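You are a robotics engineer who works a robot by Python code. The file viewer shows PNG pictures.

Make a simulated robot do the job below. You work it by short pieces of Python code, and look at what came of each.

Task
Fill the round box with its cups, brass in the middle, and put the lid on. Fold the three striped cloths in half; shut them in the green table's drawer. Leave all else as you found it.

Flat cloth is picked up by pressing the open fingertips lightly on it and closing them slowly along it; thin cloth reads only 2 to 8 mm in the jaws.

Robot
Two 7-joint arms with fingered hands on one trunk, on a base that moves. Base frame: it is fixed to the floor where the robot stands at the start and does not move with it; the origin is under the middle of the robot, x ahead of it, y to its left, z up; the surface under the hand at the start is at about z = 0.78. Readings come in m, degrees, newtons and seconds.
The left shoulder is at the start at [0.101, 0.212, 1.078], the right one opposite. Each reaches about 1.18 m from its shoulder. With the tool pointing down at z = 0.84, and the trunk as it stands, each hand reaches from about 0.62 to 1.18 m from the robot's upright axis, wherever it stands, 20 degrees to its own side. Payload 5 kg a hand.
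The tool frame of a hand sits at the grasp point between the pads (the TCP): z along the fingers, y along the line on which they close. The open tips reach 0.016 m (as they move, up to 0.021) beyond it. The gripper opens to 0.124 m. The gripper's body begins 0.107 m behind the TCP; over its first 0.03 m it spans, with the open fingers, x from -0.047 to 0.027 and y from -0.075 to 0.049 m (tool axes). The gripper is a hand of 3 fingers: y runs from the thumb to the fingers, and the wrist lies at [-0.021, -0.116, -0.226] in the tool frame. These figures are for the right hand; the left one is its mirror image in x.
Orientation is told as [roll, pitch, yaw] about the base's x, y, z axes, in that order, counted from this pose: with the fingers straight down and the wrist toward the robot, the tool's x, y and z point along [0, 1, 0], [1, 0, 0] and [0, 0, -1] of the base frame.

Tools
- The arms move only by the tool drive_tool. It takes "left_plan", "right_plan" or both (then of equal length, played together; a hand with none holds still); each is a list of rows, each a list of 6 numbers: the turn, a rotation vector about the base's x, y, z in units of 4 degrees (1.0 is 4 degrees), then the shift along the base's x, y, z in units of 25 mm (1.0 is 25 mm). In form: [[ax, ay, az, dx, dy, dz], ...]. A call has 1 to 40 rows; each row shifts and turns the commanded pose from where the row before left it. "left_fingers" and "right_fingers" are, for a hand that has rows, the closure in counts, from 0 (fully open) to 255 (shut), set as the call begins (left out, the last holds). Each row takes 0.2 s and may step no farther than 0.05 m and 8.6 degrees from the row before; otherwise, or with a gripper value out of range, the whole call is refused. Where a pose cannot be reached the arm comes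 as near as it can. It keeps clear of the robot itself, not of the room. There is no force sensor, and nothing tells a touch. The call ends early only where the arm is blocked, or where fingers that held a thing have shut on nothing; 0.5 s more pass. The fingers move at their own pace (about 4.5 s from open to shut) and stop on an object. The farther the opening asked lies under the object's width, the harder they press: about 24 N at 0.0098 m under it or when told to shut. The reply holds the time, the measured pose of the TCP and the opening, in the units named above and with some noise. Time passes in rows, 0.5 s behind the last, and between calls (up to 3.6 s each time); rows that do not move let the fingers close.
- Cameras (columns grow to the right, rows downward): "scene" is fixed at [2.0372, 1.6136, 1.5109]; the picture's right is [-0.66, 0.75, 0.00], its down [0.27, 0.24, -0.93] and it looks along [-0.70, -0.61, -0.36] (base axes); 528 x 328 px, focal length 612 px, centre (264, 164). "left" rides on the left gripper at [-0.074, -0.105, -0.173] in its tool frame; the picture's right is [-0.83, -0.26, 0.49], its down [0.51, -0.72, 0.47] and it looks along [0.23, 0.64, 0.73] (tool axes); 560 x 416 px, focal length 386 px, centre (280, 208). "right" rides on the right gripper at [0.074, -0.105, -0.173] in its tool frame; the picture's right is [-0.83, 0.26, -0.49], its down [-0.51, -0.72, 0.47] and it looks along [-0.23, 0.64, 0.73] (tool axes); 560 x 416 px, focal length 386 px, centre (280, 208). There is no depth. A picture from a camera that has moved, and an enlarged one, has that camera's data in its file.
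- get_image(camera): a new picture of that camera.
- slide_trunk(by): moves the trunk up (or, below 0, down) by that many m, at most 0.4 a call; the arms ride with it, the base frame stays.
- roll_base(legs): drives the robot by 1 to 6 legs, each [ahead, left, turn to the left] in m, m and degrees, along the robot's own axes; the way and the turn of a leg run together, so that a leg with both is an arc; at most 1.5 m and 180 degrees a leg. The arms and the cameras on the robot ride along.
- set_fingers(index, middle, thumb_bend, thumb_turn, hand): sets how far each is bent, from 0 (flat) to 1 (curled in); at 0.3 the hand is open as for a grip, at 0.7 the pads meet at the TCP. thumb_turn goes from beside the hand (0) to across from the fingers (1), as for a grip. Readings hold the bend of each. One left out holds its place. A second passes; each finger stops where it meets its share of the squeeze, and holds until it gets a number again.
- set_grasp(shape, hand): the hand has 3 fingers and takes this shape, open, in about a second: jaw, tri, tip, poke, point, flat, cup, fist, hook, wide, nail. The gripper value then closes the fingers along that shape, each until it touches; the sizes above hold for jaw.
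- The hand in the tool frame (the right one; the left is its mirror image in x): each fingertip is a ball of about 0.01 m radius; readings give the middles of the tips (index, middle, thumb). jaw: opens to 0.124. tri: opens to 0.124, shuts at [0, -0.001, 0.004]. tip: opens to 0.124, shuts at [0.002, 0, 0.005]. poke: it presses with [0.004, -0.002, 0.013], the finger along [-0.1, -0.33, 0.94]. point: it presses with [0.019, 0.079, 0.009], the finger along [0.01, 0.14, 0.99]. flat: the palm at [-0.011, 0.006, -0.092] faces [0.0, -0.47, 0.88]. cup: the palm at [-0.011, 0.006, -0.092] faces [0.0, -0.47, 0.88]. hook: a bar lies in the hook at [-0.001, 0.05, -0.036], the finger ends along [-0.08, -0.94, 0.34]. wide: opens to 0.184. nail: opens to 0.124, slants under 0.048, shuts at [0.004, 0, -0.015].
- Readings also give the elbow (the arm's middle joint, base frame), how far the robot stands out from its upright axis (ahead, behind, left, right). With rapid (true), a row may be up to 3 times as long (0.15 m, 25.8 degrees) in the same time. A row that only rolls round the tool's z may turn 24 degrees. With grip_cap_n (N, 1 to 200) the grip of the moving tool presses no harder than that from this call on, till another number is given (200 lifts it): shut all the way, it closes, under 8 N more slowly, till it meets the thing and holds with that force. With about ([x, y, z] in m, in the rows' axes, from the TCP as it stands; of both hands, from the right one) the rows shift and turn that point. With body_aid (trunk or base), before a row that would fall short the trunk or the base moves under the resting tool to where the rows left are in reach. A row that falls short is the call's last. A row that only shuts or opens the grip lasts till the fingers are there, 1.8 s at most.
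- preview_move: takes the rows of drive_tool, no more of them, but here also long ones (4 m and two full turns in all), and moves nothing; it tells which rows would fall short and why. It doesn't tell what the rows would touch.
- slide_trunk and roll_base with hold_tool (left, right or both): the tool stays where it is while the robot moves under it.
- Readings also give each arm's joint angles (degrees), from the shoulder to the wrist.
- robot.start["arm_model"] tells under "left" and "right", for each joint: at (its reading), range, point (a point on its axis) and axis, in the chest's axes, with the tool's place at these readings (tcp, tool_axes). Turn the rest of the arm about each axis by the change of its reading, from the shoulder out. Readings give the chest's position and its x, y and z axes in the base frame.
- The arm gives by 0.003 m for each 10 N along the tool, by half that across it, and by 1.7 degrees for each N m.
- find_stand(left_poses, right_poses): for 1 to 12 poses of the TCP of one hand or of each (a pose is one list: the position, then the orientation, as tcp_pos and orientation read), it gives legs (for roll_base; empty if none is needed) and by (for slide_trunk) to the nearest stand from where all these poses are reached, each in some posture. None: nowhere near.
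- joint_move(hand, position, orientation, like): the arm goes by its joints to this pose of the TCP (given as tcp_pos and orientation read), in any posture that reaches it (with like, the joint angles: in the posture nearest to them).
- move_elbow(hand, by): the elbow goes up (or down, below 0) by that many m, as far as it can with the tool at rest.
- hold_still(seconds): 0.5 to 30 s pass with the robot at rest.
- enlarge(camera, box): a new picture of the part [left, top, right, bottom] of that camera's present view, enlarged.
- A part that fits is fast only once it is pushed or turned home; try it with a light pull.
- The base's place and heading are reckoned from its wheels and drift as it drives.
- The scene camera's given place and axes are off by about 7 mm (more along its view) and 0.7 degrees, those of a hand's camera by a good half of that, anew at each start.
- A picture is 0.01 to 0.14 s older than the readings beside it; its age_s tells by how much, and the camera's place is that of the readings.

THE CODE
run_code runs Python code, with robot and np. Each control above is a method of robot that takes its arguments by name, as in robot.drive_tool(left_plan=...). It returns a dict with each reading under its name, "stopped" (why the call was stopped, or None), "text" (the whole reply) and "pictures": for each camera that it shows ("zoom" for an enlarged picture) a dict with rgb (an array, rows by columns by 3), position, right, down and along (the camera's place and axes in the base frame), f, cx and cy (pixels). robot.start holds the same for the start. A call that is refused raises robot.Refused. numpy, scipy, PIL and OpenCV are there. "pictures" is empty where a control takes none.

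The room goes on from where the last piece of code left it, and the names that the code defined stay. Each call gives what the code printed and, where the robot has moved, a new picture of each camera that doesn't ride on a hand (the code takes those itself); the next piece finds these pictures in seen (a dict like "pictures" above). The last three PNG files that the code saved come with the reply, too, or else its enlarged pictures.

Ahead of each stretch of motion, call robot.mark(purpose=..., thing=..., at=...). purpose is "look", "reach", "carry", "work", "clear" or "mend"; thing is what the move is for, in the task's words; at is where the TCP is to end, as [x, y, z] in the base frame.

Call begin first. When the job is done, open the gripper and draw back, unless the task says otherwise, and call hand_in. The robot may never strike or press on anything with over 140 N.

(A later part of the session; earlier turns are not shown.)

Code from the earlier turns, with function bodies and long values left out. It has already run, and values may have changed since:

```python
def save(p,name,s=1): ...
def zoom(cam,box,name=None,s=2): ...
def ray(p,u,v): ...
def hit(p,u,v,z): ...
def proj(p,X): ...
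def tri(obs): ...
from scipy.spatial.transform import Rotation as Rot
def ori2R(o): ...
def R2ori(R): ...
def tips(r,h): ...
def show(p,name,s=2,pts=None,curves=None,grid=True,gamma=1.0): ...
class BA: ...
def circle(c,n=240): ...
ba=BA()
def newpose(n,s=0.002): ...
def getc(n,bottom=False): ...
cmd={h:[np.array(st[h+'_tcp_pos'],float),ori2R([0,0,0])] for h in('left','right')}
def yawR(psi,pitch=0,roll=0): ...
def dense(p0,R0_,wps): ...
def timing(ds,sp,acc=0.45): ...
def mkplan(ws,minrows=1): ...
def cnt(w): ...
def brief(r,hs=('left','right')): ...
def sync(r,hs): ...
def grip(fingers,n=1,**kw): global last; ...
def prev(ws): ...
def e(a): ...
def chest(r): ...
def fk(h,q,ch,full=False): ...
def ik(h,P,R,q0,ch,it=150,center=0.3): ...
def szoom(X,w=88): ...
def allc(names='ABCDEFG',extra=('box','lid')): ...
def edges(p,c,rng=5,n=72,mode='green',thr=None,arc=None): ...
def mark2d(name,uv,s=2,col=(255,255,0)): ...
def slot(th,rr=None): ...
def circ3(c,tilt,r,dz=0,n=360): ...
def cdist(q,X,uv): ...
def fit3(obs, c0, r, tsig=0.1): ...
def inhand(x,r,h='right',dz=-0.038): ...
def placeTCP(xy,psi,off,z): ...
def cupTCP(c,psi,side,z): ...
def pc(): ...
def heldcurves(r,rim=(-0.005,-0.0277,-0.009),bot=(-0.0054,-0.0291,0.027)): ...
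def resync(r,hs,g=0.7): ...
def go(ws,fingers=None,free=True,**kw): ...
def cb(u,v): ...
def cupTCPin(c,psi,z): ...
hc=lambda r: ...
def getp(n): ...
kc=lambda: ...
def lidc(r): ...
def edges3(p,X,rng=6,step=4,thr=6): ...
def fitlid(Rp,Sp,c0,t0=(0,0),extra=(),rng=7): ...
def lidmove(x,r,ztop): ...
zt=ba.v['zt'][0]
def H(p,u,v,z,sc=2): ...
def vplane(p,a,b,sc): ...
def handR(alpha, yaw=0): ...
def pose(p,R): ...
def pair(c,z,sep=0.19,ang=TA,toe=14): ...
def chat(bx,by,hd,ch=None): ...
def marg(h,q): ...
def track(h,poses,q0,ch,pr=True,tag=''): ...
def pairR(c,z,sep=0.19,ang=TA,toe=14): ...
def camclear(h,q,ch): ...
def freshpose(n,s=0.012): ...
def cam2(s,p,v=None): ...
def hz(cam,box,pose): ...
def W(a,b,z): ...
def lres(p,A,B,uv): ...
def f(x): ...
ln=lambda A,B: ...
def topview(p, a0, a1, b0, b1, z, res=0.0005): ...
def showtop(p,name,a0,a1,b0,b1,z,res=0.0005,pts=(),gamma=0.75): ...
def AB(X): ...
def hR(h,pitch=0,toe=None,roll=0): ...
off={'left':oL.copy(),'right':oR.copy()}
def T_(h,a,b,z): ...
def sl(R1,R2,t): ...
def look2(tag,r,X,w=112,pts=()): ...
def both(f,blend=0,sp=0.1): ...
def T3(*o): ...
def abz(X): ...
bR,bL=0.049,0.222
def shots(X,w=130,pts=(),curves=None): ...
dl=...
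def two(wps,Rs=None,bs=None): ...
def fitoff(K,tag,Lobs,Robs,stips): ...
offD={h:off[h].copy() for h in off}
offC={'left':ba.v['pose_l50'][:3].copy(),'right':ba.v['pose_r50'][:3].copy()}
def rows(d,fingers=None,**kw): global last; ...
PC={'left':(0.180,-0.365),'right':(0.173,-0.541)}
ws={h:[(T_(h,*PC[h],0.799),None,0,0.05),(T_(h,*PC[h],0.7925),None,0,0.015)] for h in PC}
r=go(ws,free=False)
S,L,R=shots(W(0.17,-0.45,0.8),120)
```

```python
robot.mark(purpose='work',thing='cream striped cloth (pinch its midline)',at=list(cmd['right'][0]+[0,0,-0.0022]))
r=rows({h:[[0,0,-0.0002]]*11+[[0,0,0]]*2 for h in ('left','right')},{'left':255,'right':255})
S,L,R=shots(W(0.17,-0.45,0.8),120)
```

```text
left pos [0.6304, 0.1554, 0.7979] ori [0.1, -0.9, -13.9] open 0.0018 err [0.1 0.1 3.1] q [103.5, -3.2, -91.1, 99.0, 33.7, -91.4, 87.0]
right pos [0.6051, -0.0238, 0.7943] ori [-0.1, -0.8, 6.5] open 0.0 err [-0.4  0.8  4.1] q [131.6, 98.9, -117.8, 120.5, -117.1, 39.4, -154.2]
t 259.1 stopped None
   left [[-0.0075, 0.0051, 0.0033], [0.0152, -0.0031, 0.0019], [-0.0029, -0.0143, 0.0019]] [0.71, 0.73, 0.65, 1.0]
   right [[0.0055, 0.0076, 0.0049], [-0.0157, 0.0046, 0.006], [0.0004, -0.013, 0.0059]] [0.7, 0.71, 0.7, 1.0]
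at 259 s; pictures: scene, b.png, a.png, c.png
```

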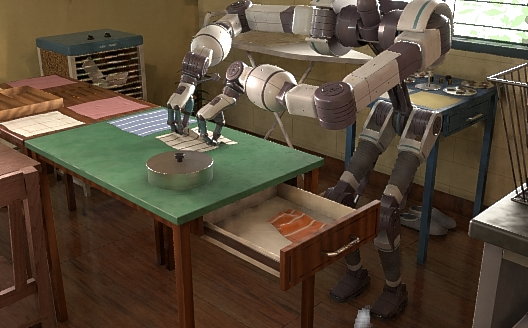

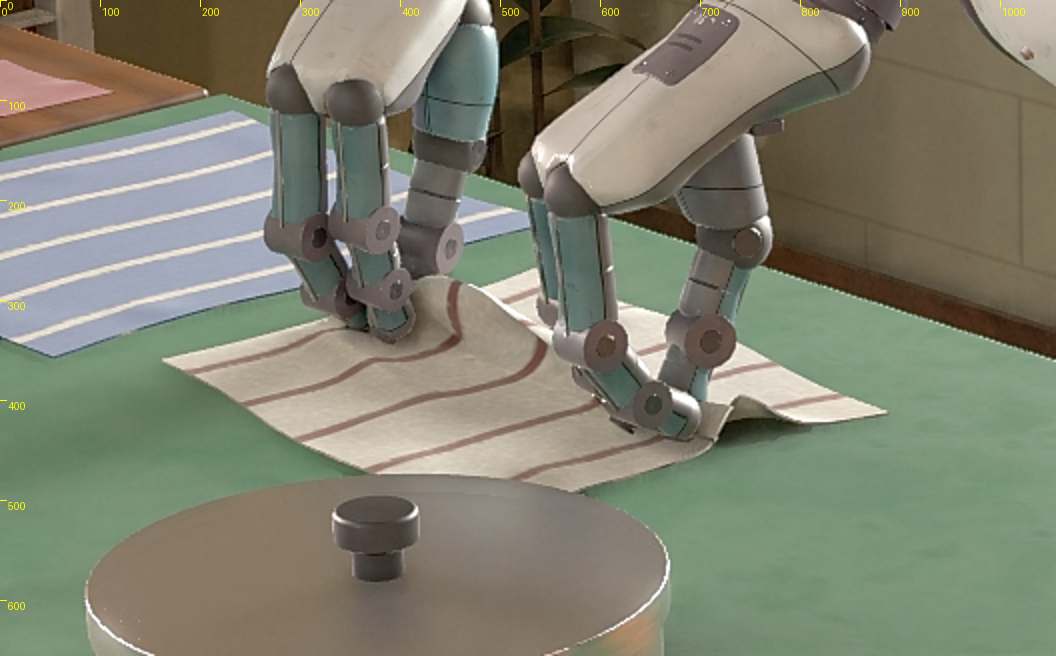

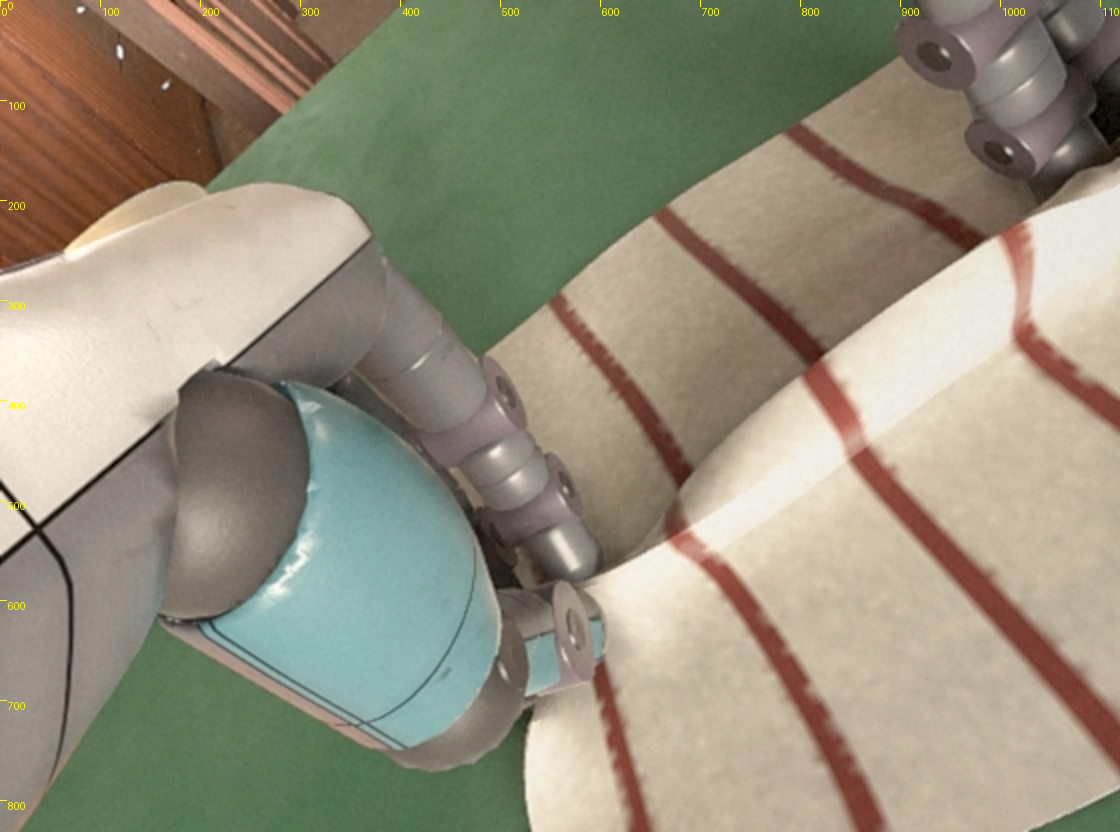

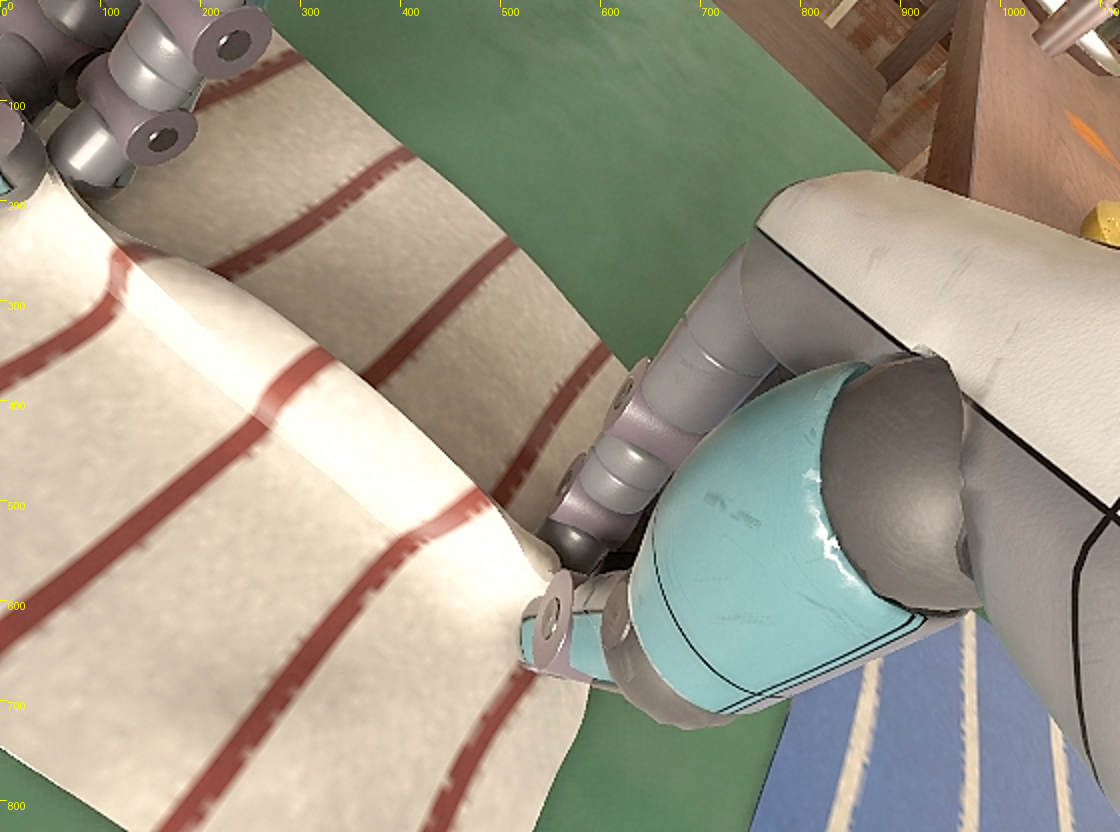

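```python
S2=szoom(W(0.175,-0.365,0.795),60); show(ba.cam(S2),'b.png',gamma=0.7)
R2=hz('right',[0,20,140,124],'r31'); show(ba.cam(R2),'c.png',gamma=0.8)
L2=hz('left',[220,230,380,349],'l31'); show(ba.cam(L2),'a.png',gamma=0.8)
```

```text
at 259 s; pictures: b.png, c.png, a.png
```

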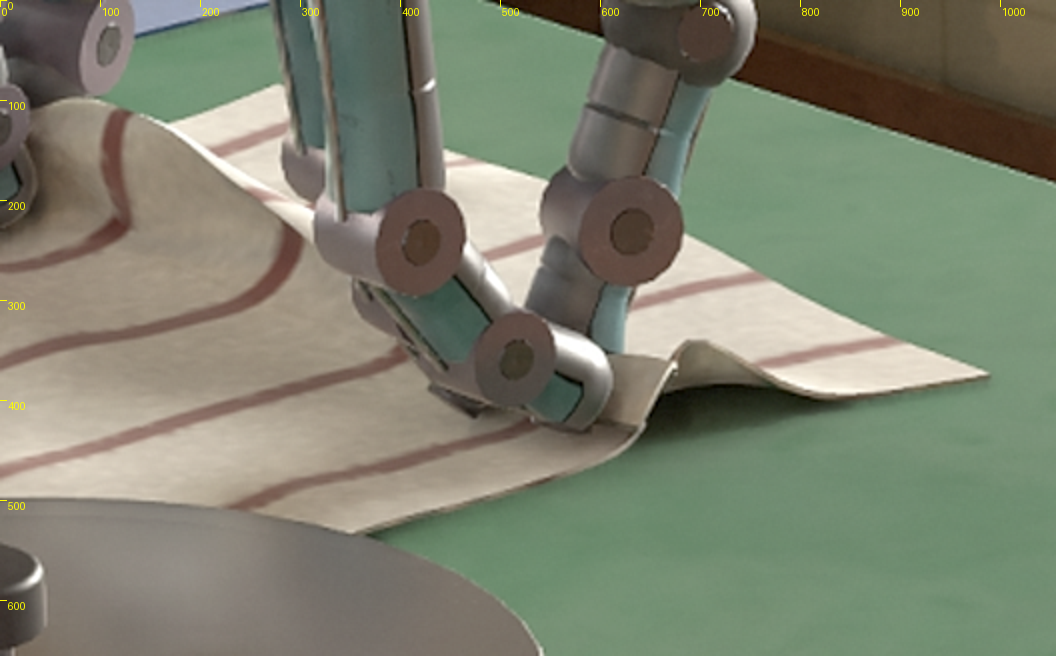

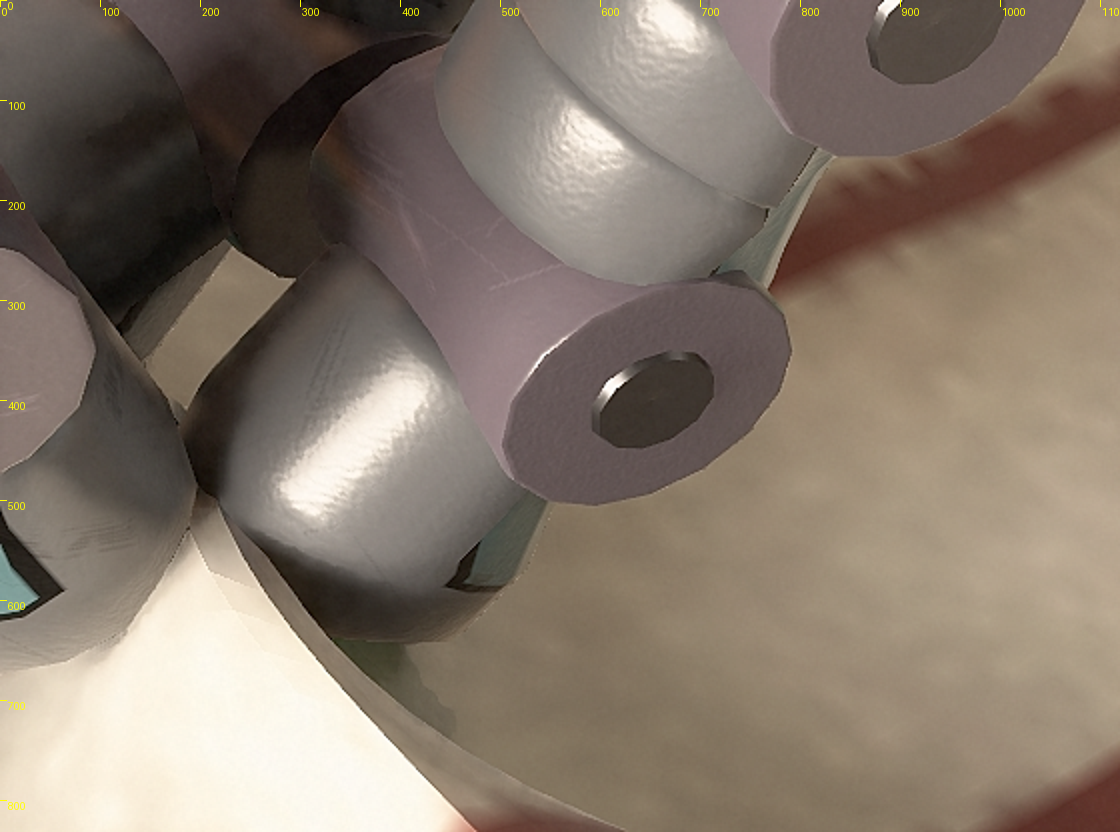

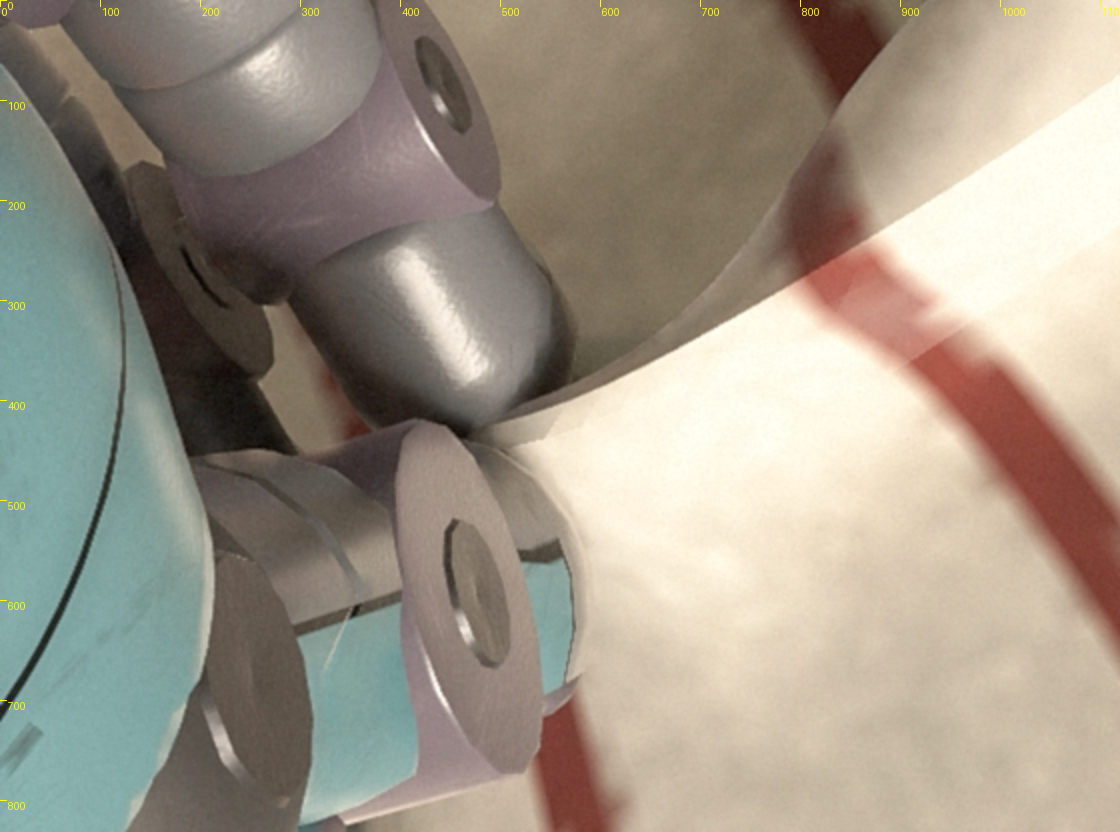

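```python
showtop(S,'b.png',0.0,0.35,-0.62,-0.29,zt+0.002)
showtop(L,'a.png',0.0,0.35,-0.62,-0.29,zt+0.002)
showtop(R,'c.png',0.0,0.35,-0.62,-0.29,zt+0.002)
```

```text
at 259 s; pictures: b.png, a.png, c.png
```

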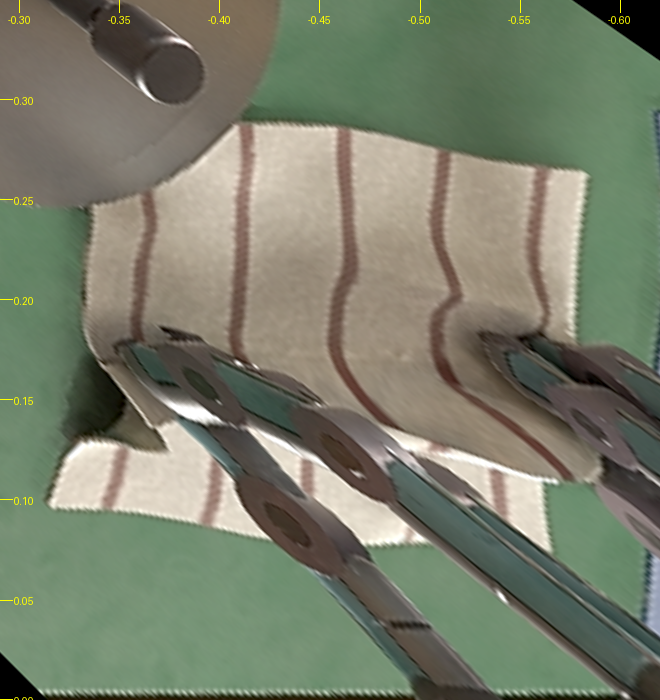

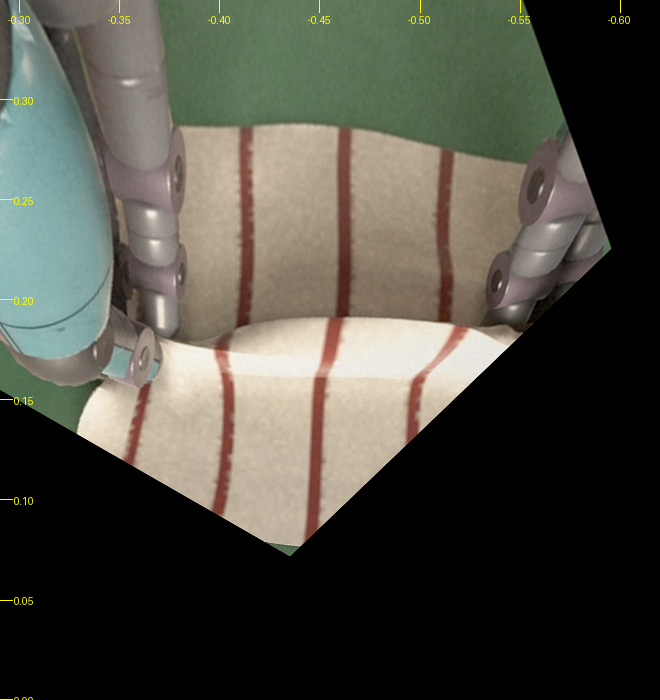

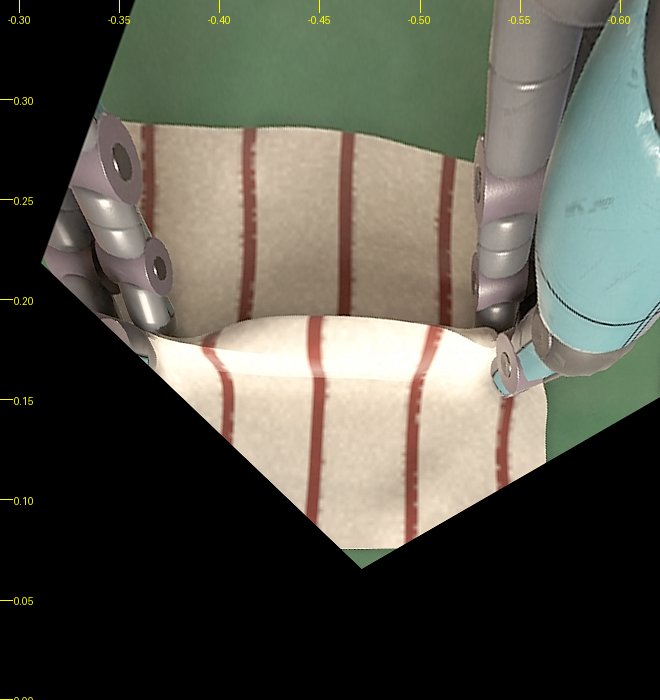

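```python
robot.mark(purpose='work',thing='cream striped cloth (lift by the midline to fold it)',at=list(cmd['right'][0]+[0,0,0.035]))
r=rows({h:[[0,0,0.003],[0,0,0.004],[0,0,0.006],[0,0,0.007],[0,0,0.008],[0,0,0.007]] for h in ('left','right')})
S,L,R=shots(W(0.17,-0.45,0.8),120)
```

```text
left pos [0.6306, 0.1551, 0.8298] ori [0.1, -0.9, -13.9] open 0.0018 err [ 0.3 -0.2 -0. ] q [105.4, -3.4, -89.0, 100.2, 35.8, -93.4, 86.3]
right pos [0.6053, -0.0248, 0.825] ori [-0.1, -0.9, 6.5] open 0.0 err [-0.2 -0.2 -0.2] q [135.1, 100.5, -116.7, 121.8, -113.7, 43.5, -157.0]
t 260.8 stopped None
   left [[-0.0075, 0.0051, 0.0033], [0.0152, -0.0031, 0.0019], [-0.0029, -0.0143, 0.0019]] [0.71, 0.73, 0.65, 1.0]
   right [[0.0055, 0.0076, 0.0049], [-0.0157, 0.0046, 0.006], [0.0004, -0.013, 0.0059]] [0.7, 0.71, 0.7, 1.0]
at 261 s; pictures: scene, b.png, a.png, c.png
```

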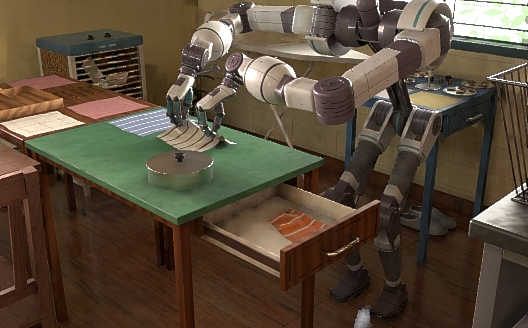

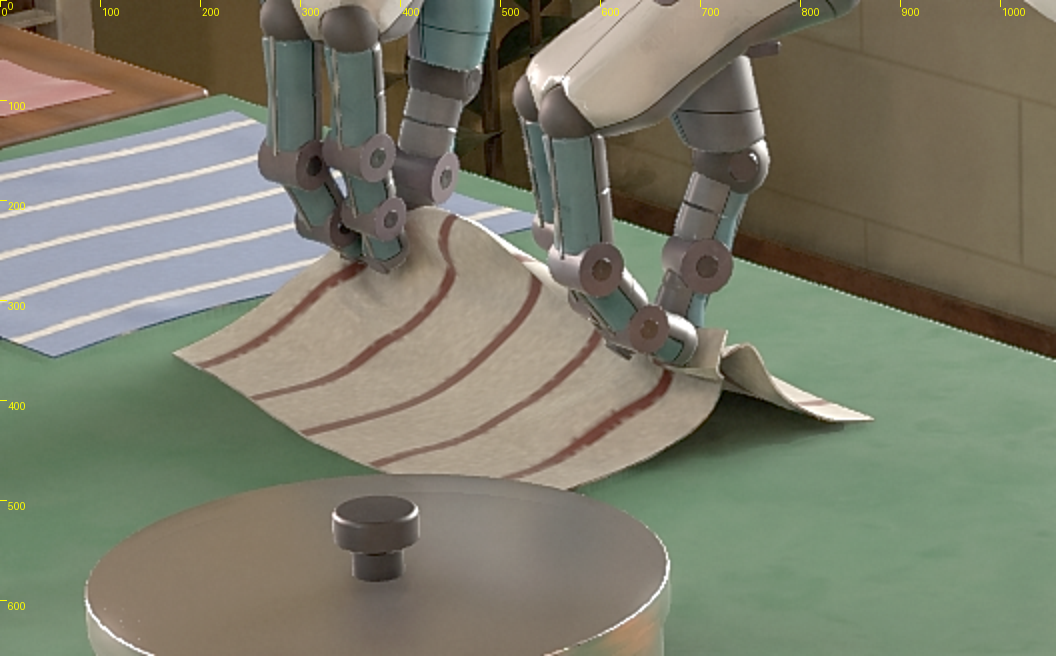

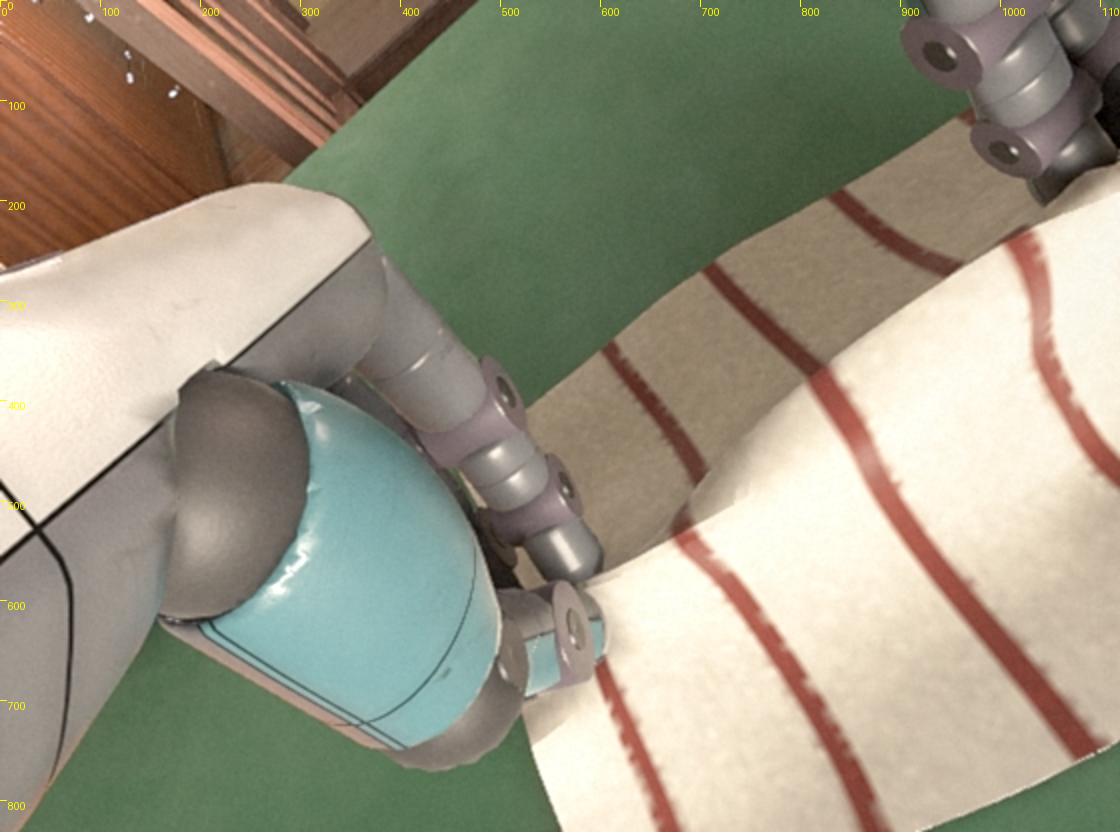

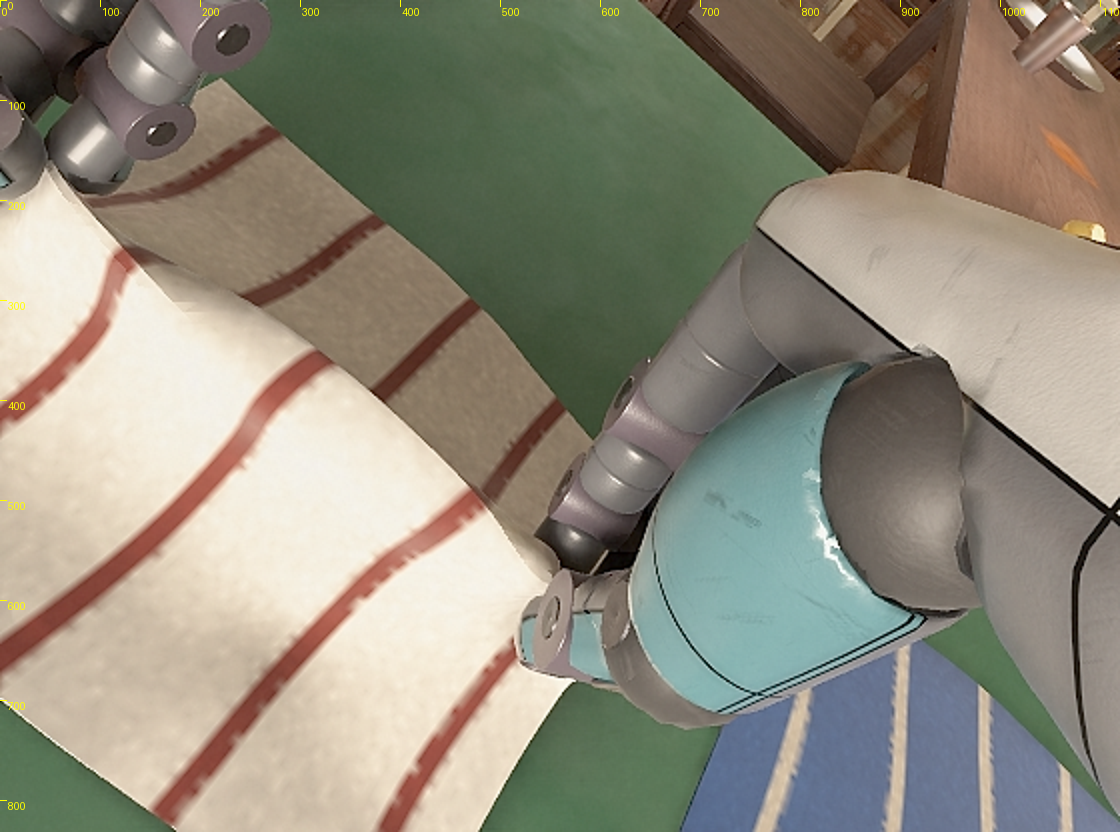

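```python
showtop(S,'b.png',0.0,0.35,-0.62,-0.29,zt+0.002)
showtop(L,'a.png',0.0,0.35,-0.62,-0.29,zt+0.002)
for nm,(p,u,v) in {'nearL':(S,873,418),'farL':(R,222,80),'farR':(S,173,353),'far s1':(R,280,130),'far s2':(R,380,220),'far s3':(R,475,303),'far s4':(R,560,402),'near s3 L':(L,1090,755),'near s4 R':(R,165,815)}.items():
    print(nm,abz(H(p,u,v,zt+0.002)))
S2=szoom(W(0.175,-0.365,0.815),60); show(ba.cam(S2),'c.png',gamma=0.7)
for h in cmd: print(h,[abz(t+off[h]) for t in tips(r,h)])
```

```text
nearL [ 0.106  -0.3137  0.7803]
farL [ 0.2848 -0.3397  0.7803]
farR [ 0.2553 -0.5867  0.7803]
far s1 [ 0.2837 -0.3678  0.7803]
far s2 [ 0.2801 -0.4184  0.7803]
far s3 [ 0.2777 -0.4668  0.7803]
far s4 [ 0.2648 -0.5166  0.7803]
near s3 L [ 0.0873 -0.4439  0.7803]
near s4 R [ 0.0852 -0.4936  0.7803]
left [array([ 0.1841, -0.3735,  0.8221]), array([ 0.18  , -0.3497,  0.8234]), array([ 0.1658, -0.3655,  0.8232])]
right [array([ 0.1794, -0.5344,  0.8203]), array([ 0.1802, -0.5558,  0.8192]), array([ 0.1601, -0.5431,  0.819 ])]
at 261 s; pictures: b.png, a.png, c.png
```

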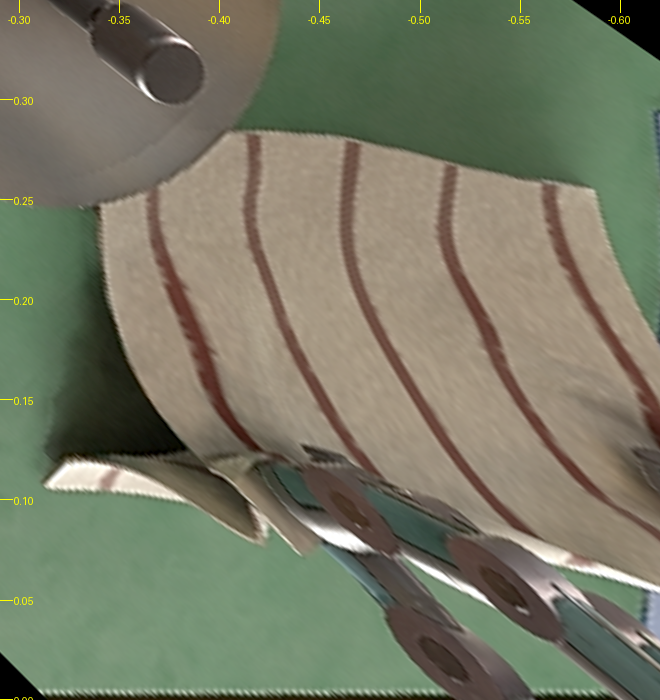

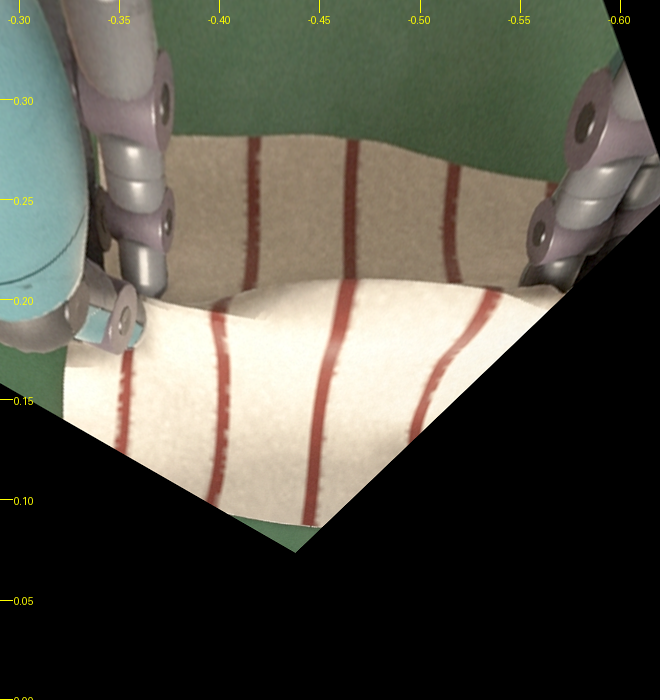

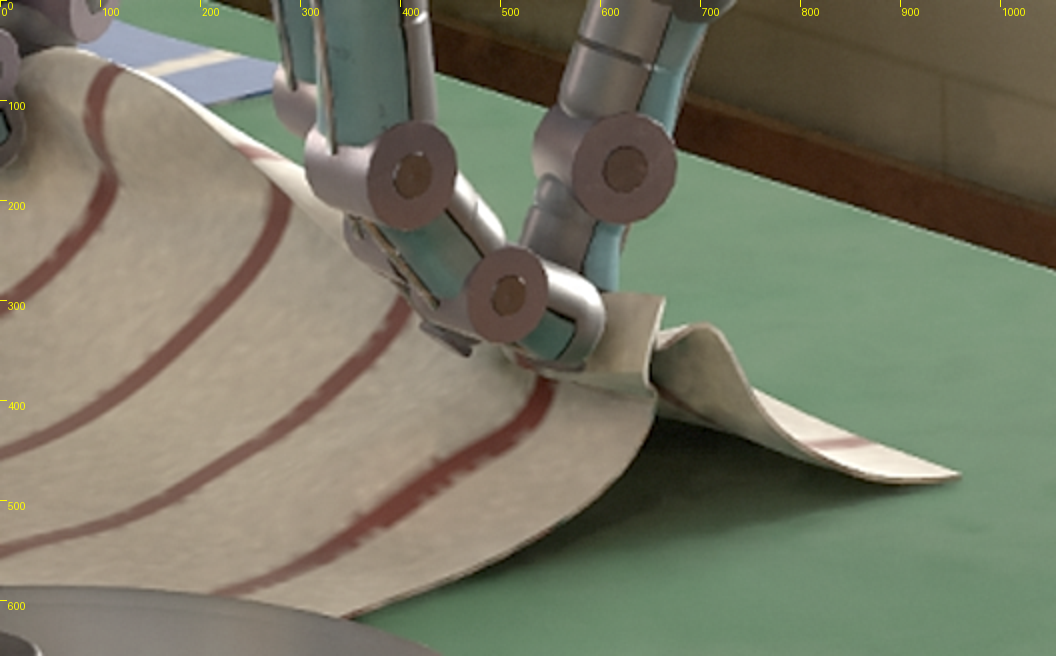

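```python
print(offD,offC,bL,bR)
def TD(h,a,b,z): return W(a,b,z)-offD[h]
def TC(h,a,b,z): return W(a,b,z)-offC[h]
BS={'left':0.222,'right':0.049}
ws={h:[(TC(h,PC[h][0],PC[h][1],0.955),None,0.04,0.09),
       (TD(h,0.22,BS[h]-0.11,0.965),None,0.10,0.2),
       (TD(h,0.43,BS[h],0.955),None,0.0,0.16)] for h in PC}
ws2={h:ws[h]+[(TD(h,0.45,BS[h],0.83),None,0,0.1),(TD(h,0.46,BS[h],0.77),None,0,0.1),(TD(h,0.33,BS[h],0.675),None,0,0.1)] for h in PC}
_=prev(ws2)
```

```text
{'left': array([ 0.003 , -0.007 , -0.0027]), 'right': array([ 0.0031, -0.0048, -0.0003])} {'left': array([-0.0033, -0.0103, -0.0045]), 'right': array([ 0.0034, -0.0056,  0.0001])} 0.222 0.049
every row is in reach
left fingertips at the last pose, as now bent (base frame): [[0.814, 0.72, 0.675], [0.811, 0.744, 0.676], [0.797, 0.73, 0.676]]
right fingertips at the last pose, as now bent (base frame): [[0.806, 0.561, 0.67], [0.805, 0.539, 0.669], [0.787, 0.552, 0.67]]
at 261 s; pictures: scene
```

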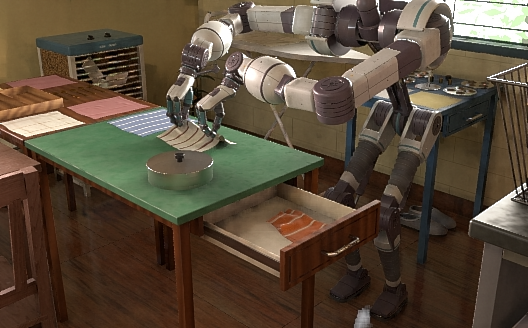

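```python
robot.mark(purpose='carry',thing='cream striped cloth, hanging folded, to the drawer',at=list(TD('right',0.33,BS['right'],0.675)))
r=go(ws,post=2)
off={h:offD[h].copy() for h in offD}
for h in cmd: print(h,r[h+'_fingertips'],r[h+'_bend'])
S,L,R=shots(W(0.43,0.13,0.88),150,curves=dl)
```

```text
left pos [0.9109, 0.7226, 0.9585] ori [0.2, -0.8, -13.9] open 0.0018 err [0.6 0.4 0.8] q [117.4, 50.8, -81.3, 95.4, 66.8, -63.3, 34.7]
right pos [0.8995, 0.5477, 0.9553] ori [-0.2, -0.9, 6.4] open 0.0 err [ 0.2  0.4 -0. ] q [131.5, 23.2, -101.0, 91.4, -117.3, 66.2, -110.0]
t 266.9 stopped None
left [[-0.0075, 0.0051, 0.0033], [0.0152, -0.0031, 0.0019], [-0.0029, -0.0143, 0.0019]] [0.71, 0.73, 0.65, 1.0]
right [[0.0055, 0.0076, 0.0049], [-0.0157, 0.0046, 0.006], [0.0004, -0.013, 0.0059]] [0.7, 0.71, 0.7, 1.0]
at 268 s; pictures: scene, b.png, a.png, c.png
```

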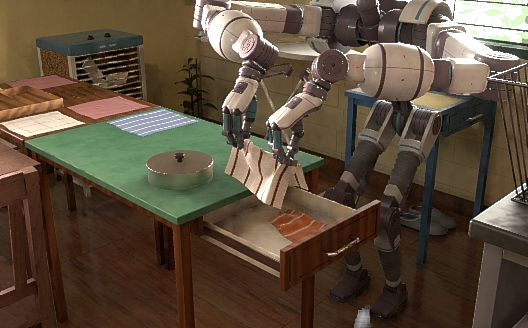

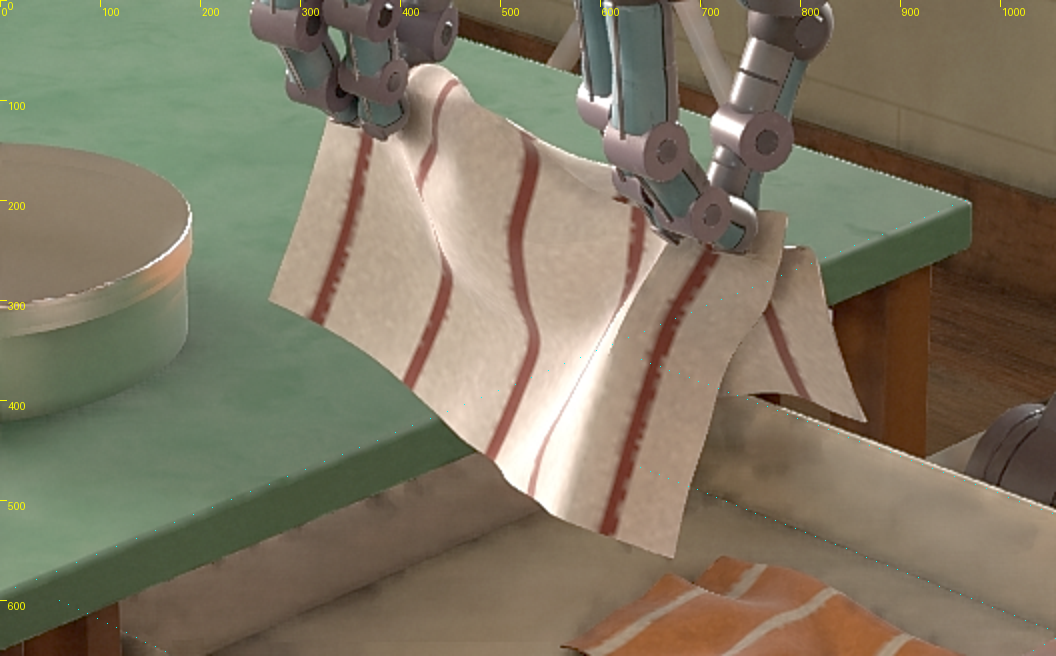

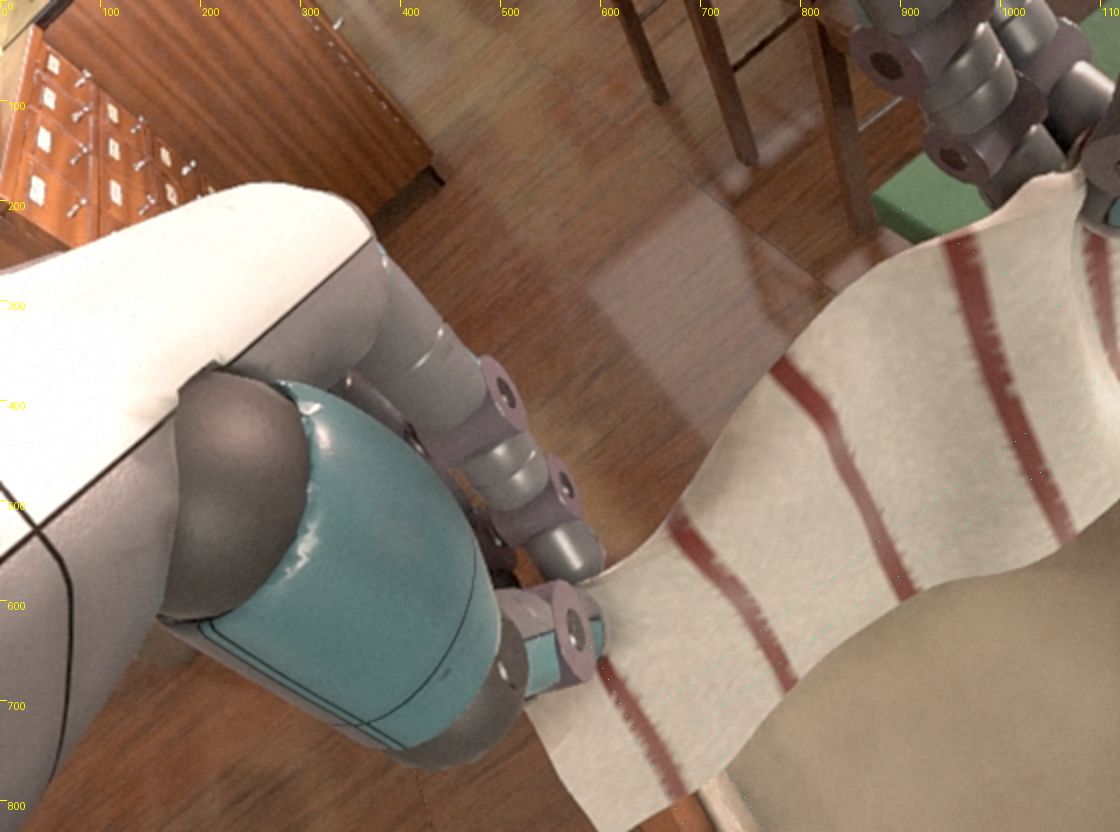

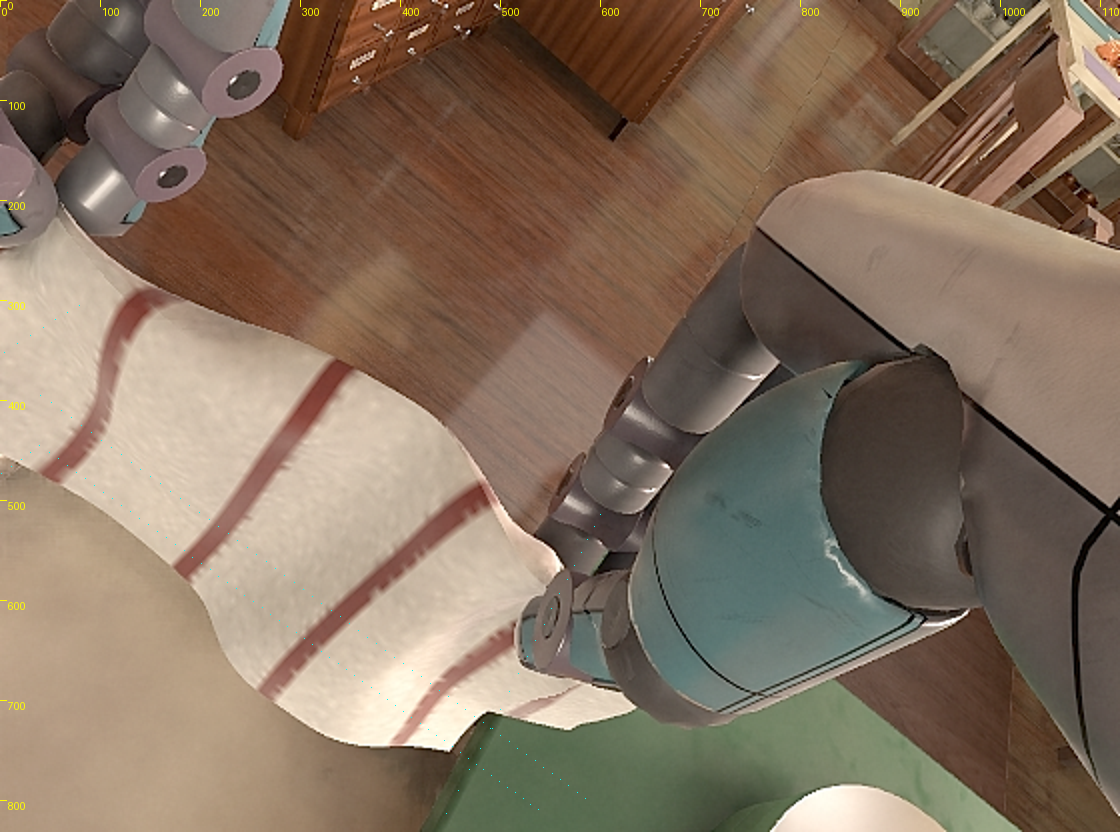

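```python
for nm,ob in {'n1':[(S,808,398),(L,682,795)],'n2':[(L,790,690),(R,50,478)],'n3':[(L,908,598),(R,183,577)],'n4':[(L,1065,545),(R,268,697)],'nL':[(S,866,421),(L,607,838)],
              'fR':[(S,270,300),(R,570,728)],'fR2':[(S,270,300),(R,635,708)],'f5':[(S,316,320),(R,515,716)],
              'c2':[(S,640,200),(L,678,510),(R,165,295)],'c3':[(S,527,135),(L,780,362),(R,342,365)],'c4':[(S,452,80),(L,960,237),(R,485,487)]}.items():
    X,e=T3(*ob); print(nm,abz(X),e)
# rays from the scene camera: far hem points cut with planes a=const
def cut_a(p,u,v,a):
    c=ba.cam(p); P0=H(p,u,v,0.9); P1=H(p,u,v,0.7); A0,A1=abz(P0),abz(P1); t=(a-A0[0])/(A1[0]-A0[0]); return A0+t*(A1-A0)
for nm,(u,v) in {'fL':(675,557),'f1':(607,533),'f2':(532,495),'f3':(492,457),'f4':(408,387),'f5':(316,320),'fR':(270,300)}.items():
    print(nm,[np.round(cut_a(S,u,v,a_),3) for a_ in (0.43,0.45,0.47)])
for h in cmd: print(h,[abz(t+off[h]) for t in tips(r,h)])
```

```text
n1 [0.3923 0.2399 0.8729] [0.9 0.9]
n2 [0.4135 0.1976 0.8304] [1.2 1.2]
n3 [0.4177 0.1424 0.8196] [0.1 0.1]
n4 [0.3994 0.0909 0.8253] [0.2 0.2]
nL [0.3945 0.2692 0.8733] [0.3 0.3]
fR [ 0.4425 -0.0047  0.8577] [0.7 0.7]
fR2 [ 0.451  -0.0098  0.8671] [13.3 13.3]
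f5 [0.4357 0.0151 0.8526] [0.6 0.6]
c2 [0.4276 0.1818 0.9461] [2.8 1.4 2.8]
c3 [0.4353 0.135  0.9608] [0.7 2.5 2.4]
c4 [0.4267 0.0869 0.9686] [0.9 1.8 1.2]
fL [array([0.43 , 0.207, 0.809]), array([0.45 , 0.225, 0.823]), array([0.47 , 0.244, 0.836])]
f1 [array([0.43 , 0.172, 0.808]), array([0.45 , 0.191, 0.821]), array([0.47 , 0.21 , 0.834])]
f2 [array([0.43 , 0.131, 0.811]), array([0.45 , 0.151, 0.824]), array([0.47 , 0.171, 0.837])]
f3 [array([0.43, 0.11, 0.82]), array([0.45 , 0.13 , 0.833]), array([0.47 , 0.15 , 0.846])]
f4 [array([0.43 , 0.063, 0.836]), array([0.45 , 0.084, 0.848]), array([0.47 , 0.105, 0.861])]
f5 [array([0.43 , 0.01 , 0.849]), array([0.45 , 0.032, 0.861]), array([0.47 , 0.054, 0.874])]
fR [array([ 0.43 , -0.018,  0.85 ]), array([0.45 , 0.005, 0.862]), array([0.47 , 0.027, 0.875])]
left [array([0.4343, 0.2142, 0.9525]), array([0.4303, 0.238 , 0.9539]), array([0.416 , 0.2222, 0.9537])]
right [array([0.4368, 0.0562, 0.9502]), array([0.4375, 0.0348, 0.9491]), array([0.4174, 0.0476, 0.9489])]
at 268 s; pictures: none, as the robot has not moved
```

```python
a0=0.27
Ry={h:Rot.from_euler('z',5,degrees=True).as_matrix()@cmd[h][1] for h in cmd}
Rm={h:Rot.from_euler('z',4,degrees=True).as_matrix()@cmd[h][1] for h in cmd}
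ws={'left':[(TD('left',0.31,0.229,0.895),Rm['left'],0.04,0.14),(TD('left',a0-0.005,0.227,0.81),Ry['left'],0,0.08)],
    'right':[(TD('right',0.323,0.057,0.895),Rm['right'],0.04,0.14),(TD('right',a0+0.01,0.055,0.81),Ry['right'],0,0.08)]}
lay={'left':[(0.0,0.79),(0.03,0.76),(0.05,0.745),(0.085,0.715),(0.11,0.69),(0.122,0.678)],
     'right':[(0.015,0.79),(0.025,0.76),(0.045,0.745),(0.09,0.715),(0.13,0.69),(0.147,0.678)]}
ws2={h:ws[h]+[(TD(h,a0+x,BS[h],z),None,0,0.1) for x,z in lay[h]] for h in ws}
pr=prev(ws2)
if 'every row is in reach' in pr['text']:
    r=go(ws,post=2)
    S,L,R=shots(W(0.29,0.13,0.74),150,curves=dl)
```

```text
every row is in reach
left fingertips at the last pose, as now bent (base frame): [[0.876, 0.716, 0.678], [0.872, 0.74, 0.679], [0.858, 0.725, 0.678]]
right fingertips at the last pose, as now bent (base frame): [[0.892, 0.556, 0.673], [0.893, 0.534, 0.672], [0.873, 0.546, 0.673]]
left pos [0.7464, 0.737, 0.8128] ori [0.1, -1.0, -8.6] open 0.0018 err [ 0.5 -0.5  0.1] q [106.2, 64.5, -87.8, 120.5, 45.5, -59.9, 59.1]
right pos [0.7501, 0.5626, 0.8098] ori [-0.1, -0.5, 11.4] open 0.0 err [ 0.1 -0.1 -0.5] q [123.2, 26.5, -107.3, 111.9, -135.0, 68.0, -92.4]
t 271.2 stopped None
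at 273 s; pictures: scene, b.png, a.png, c.png
```

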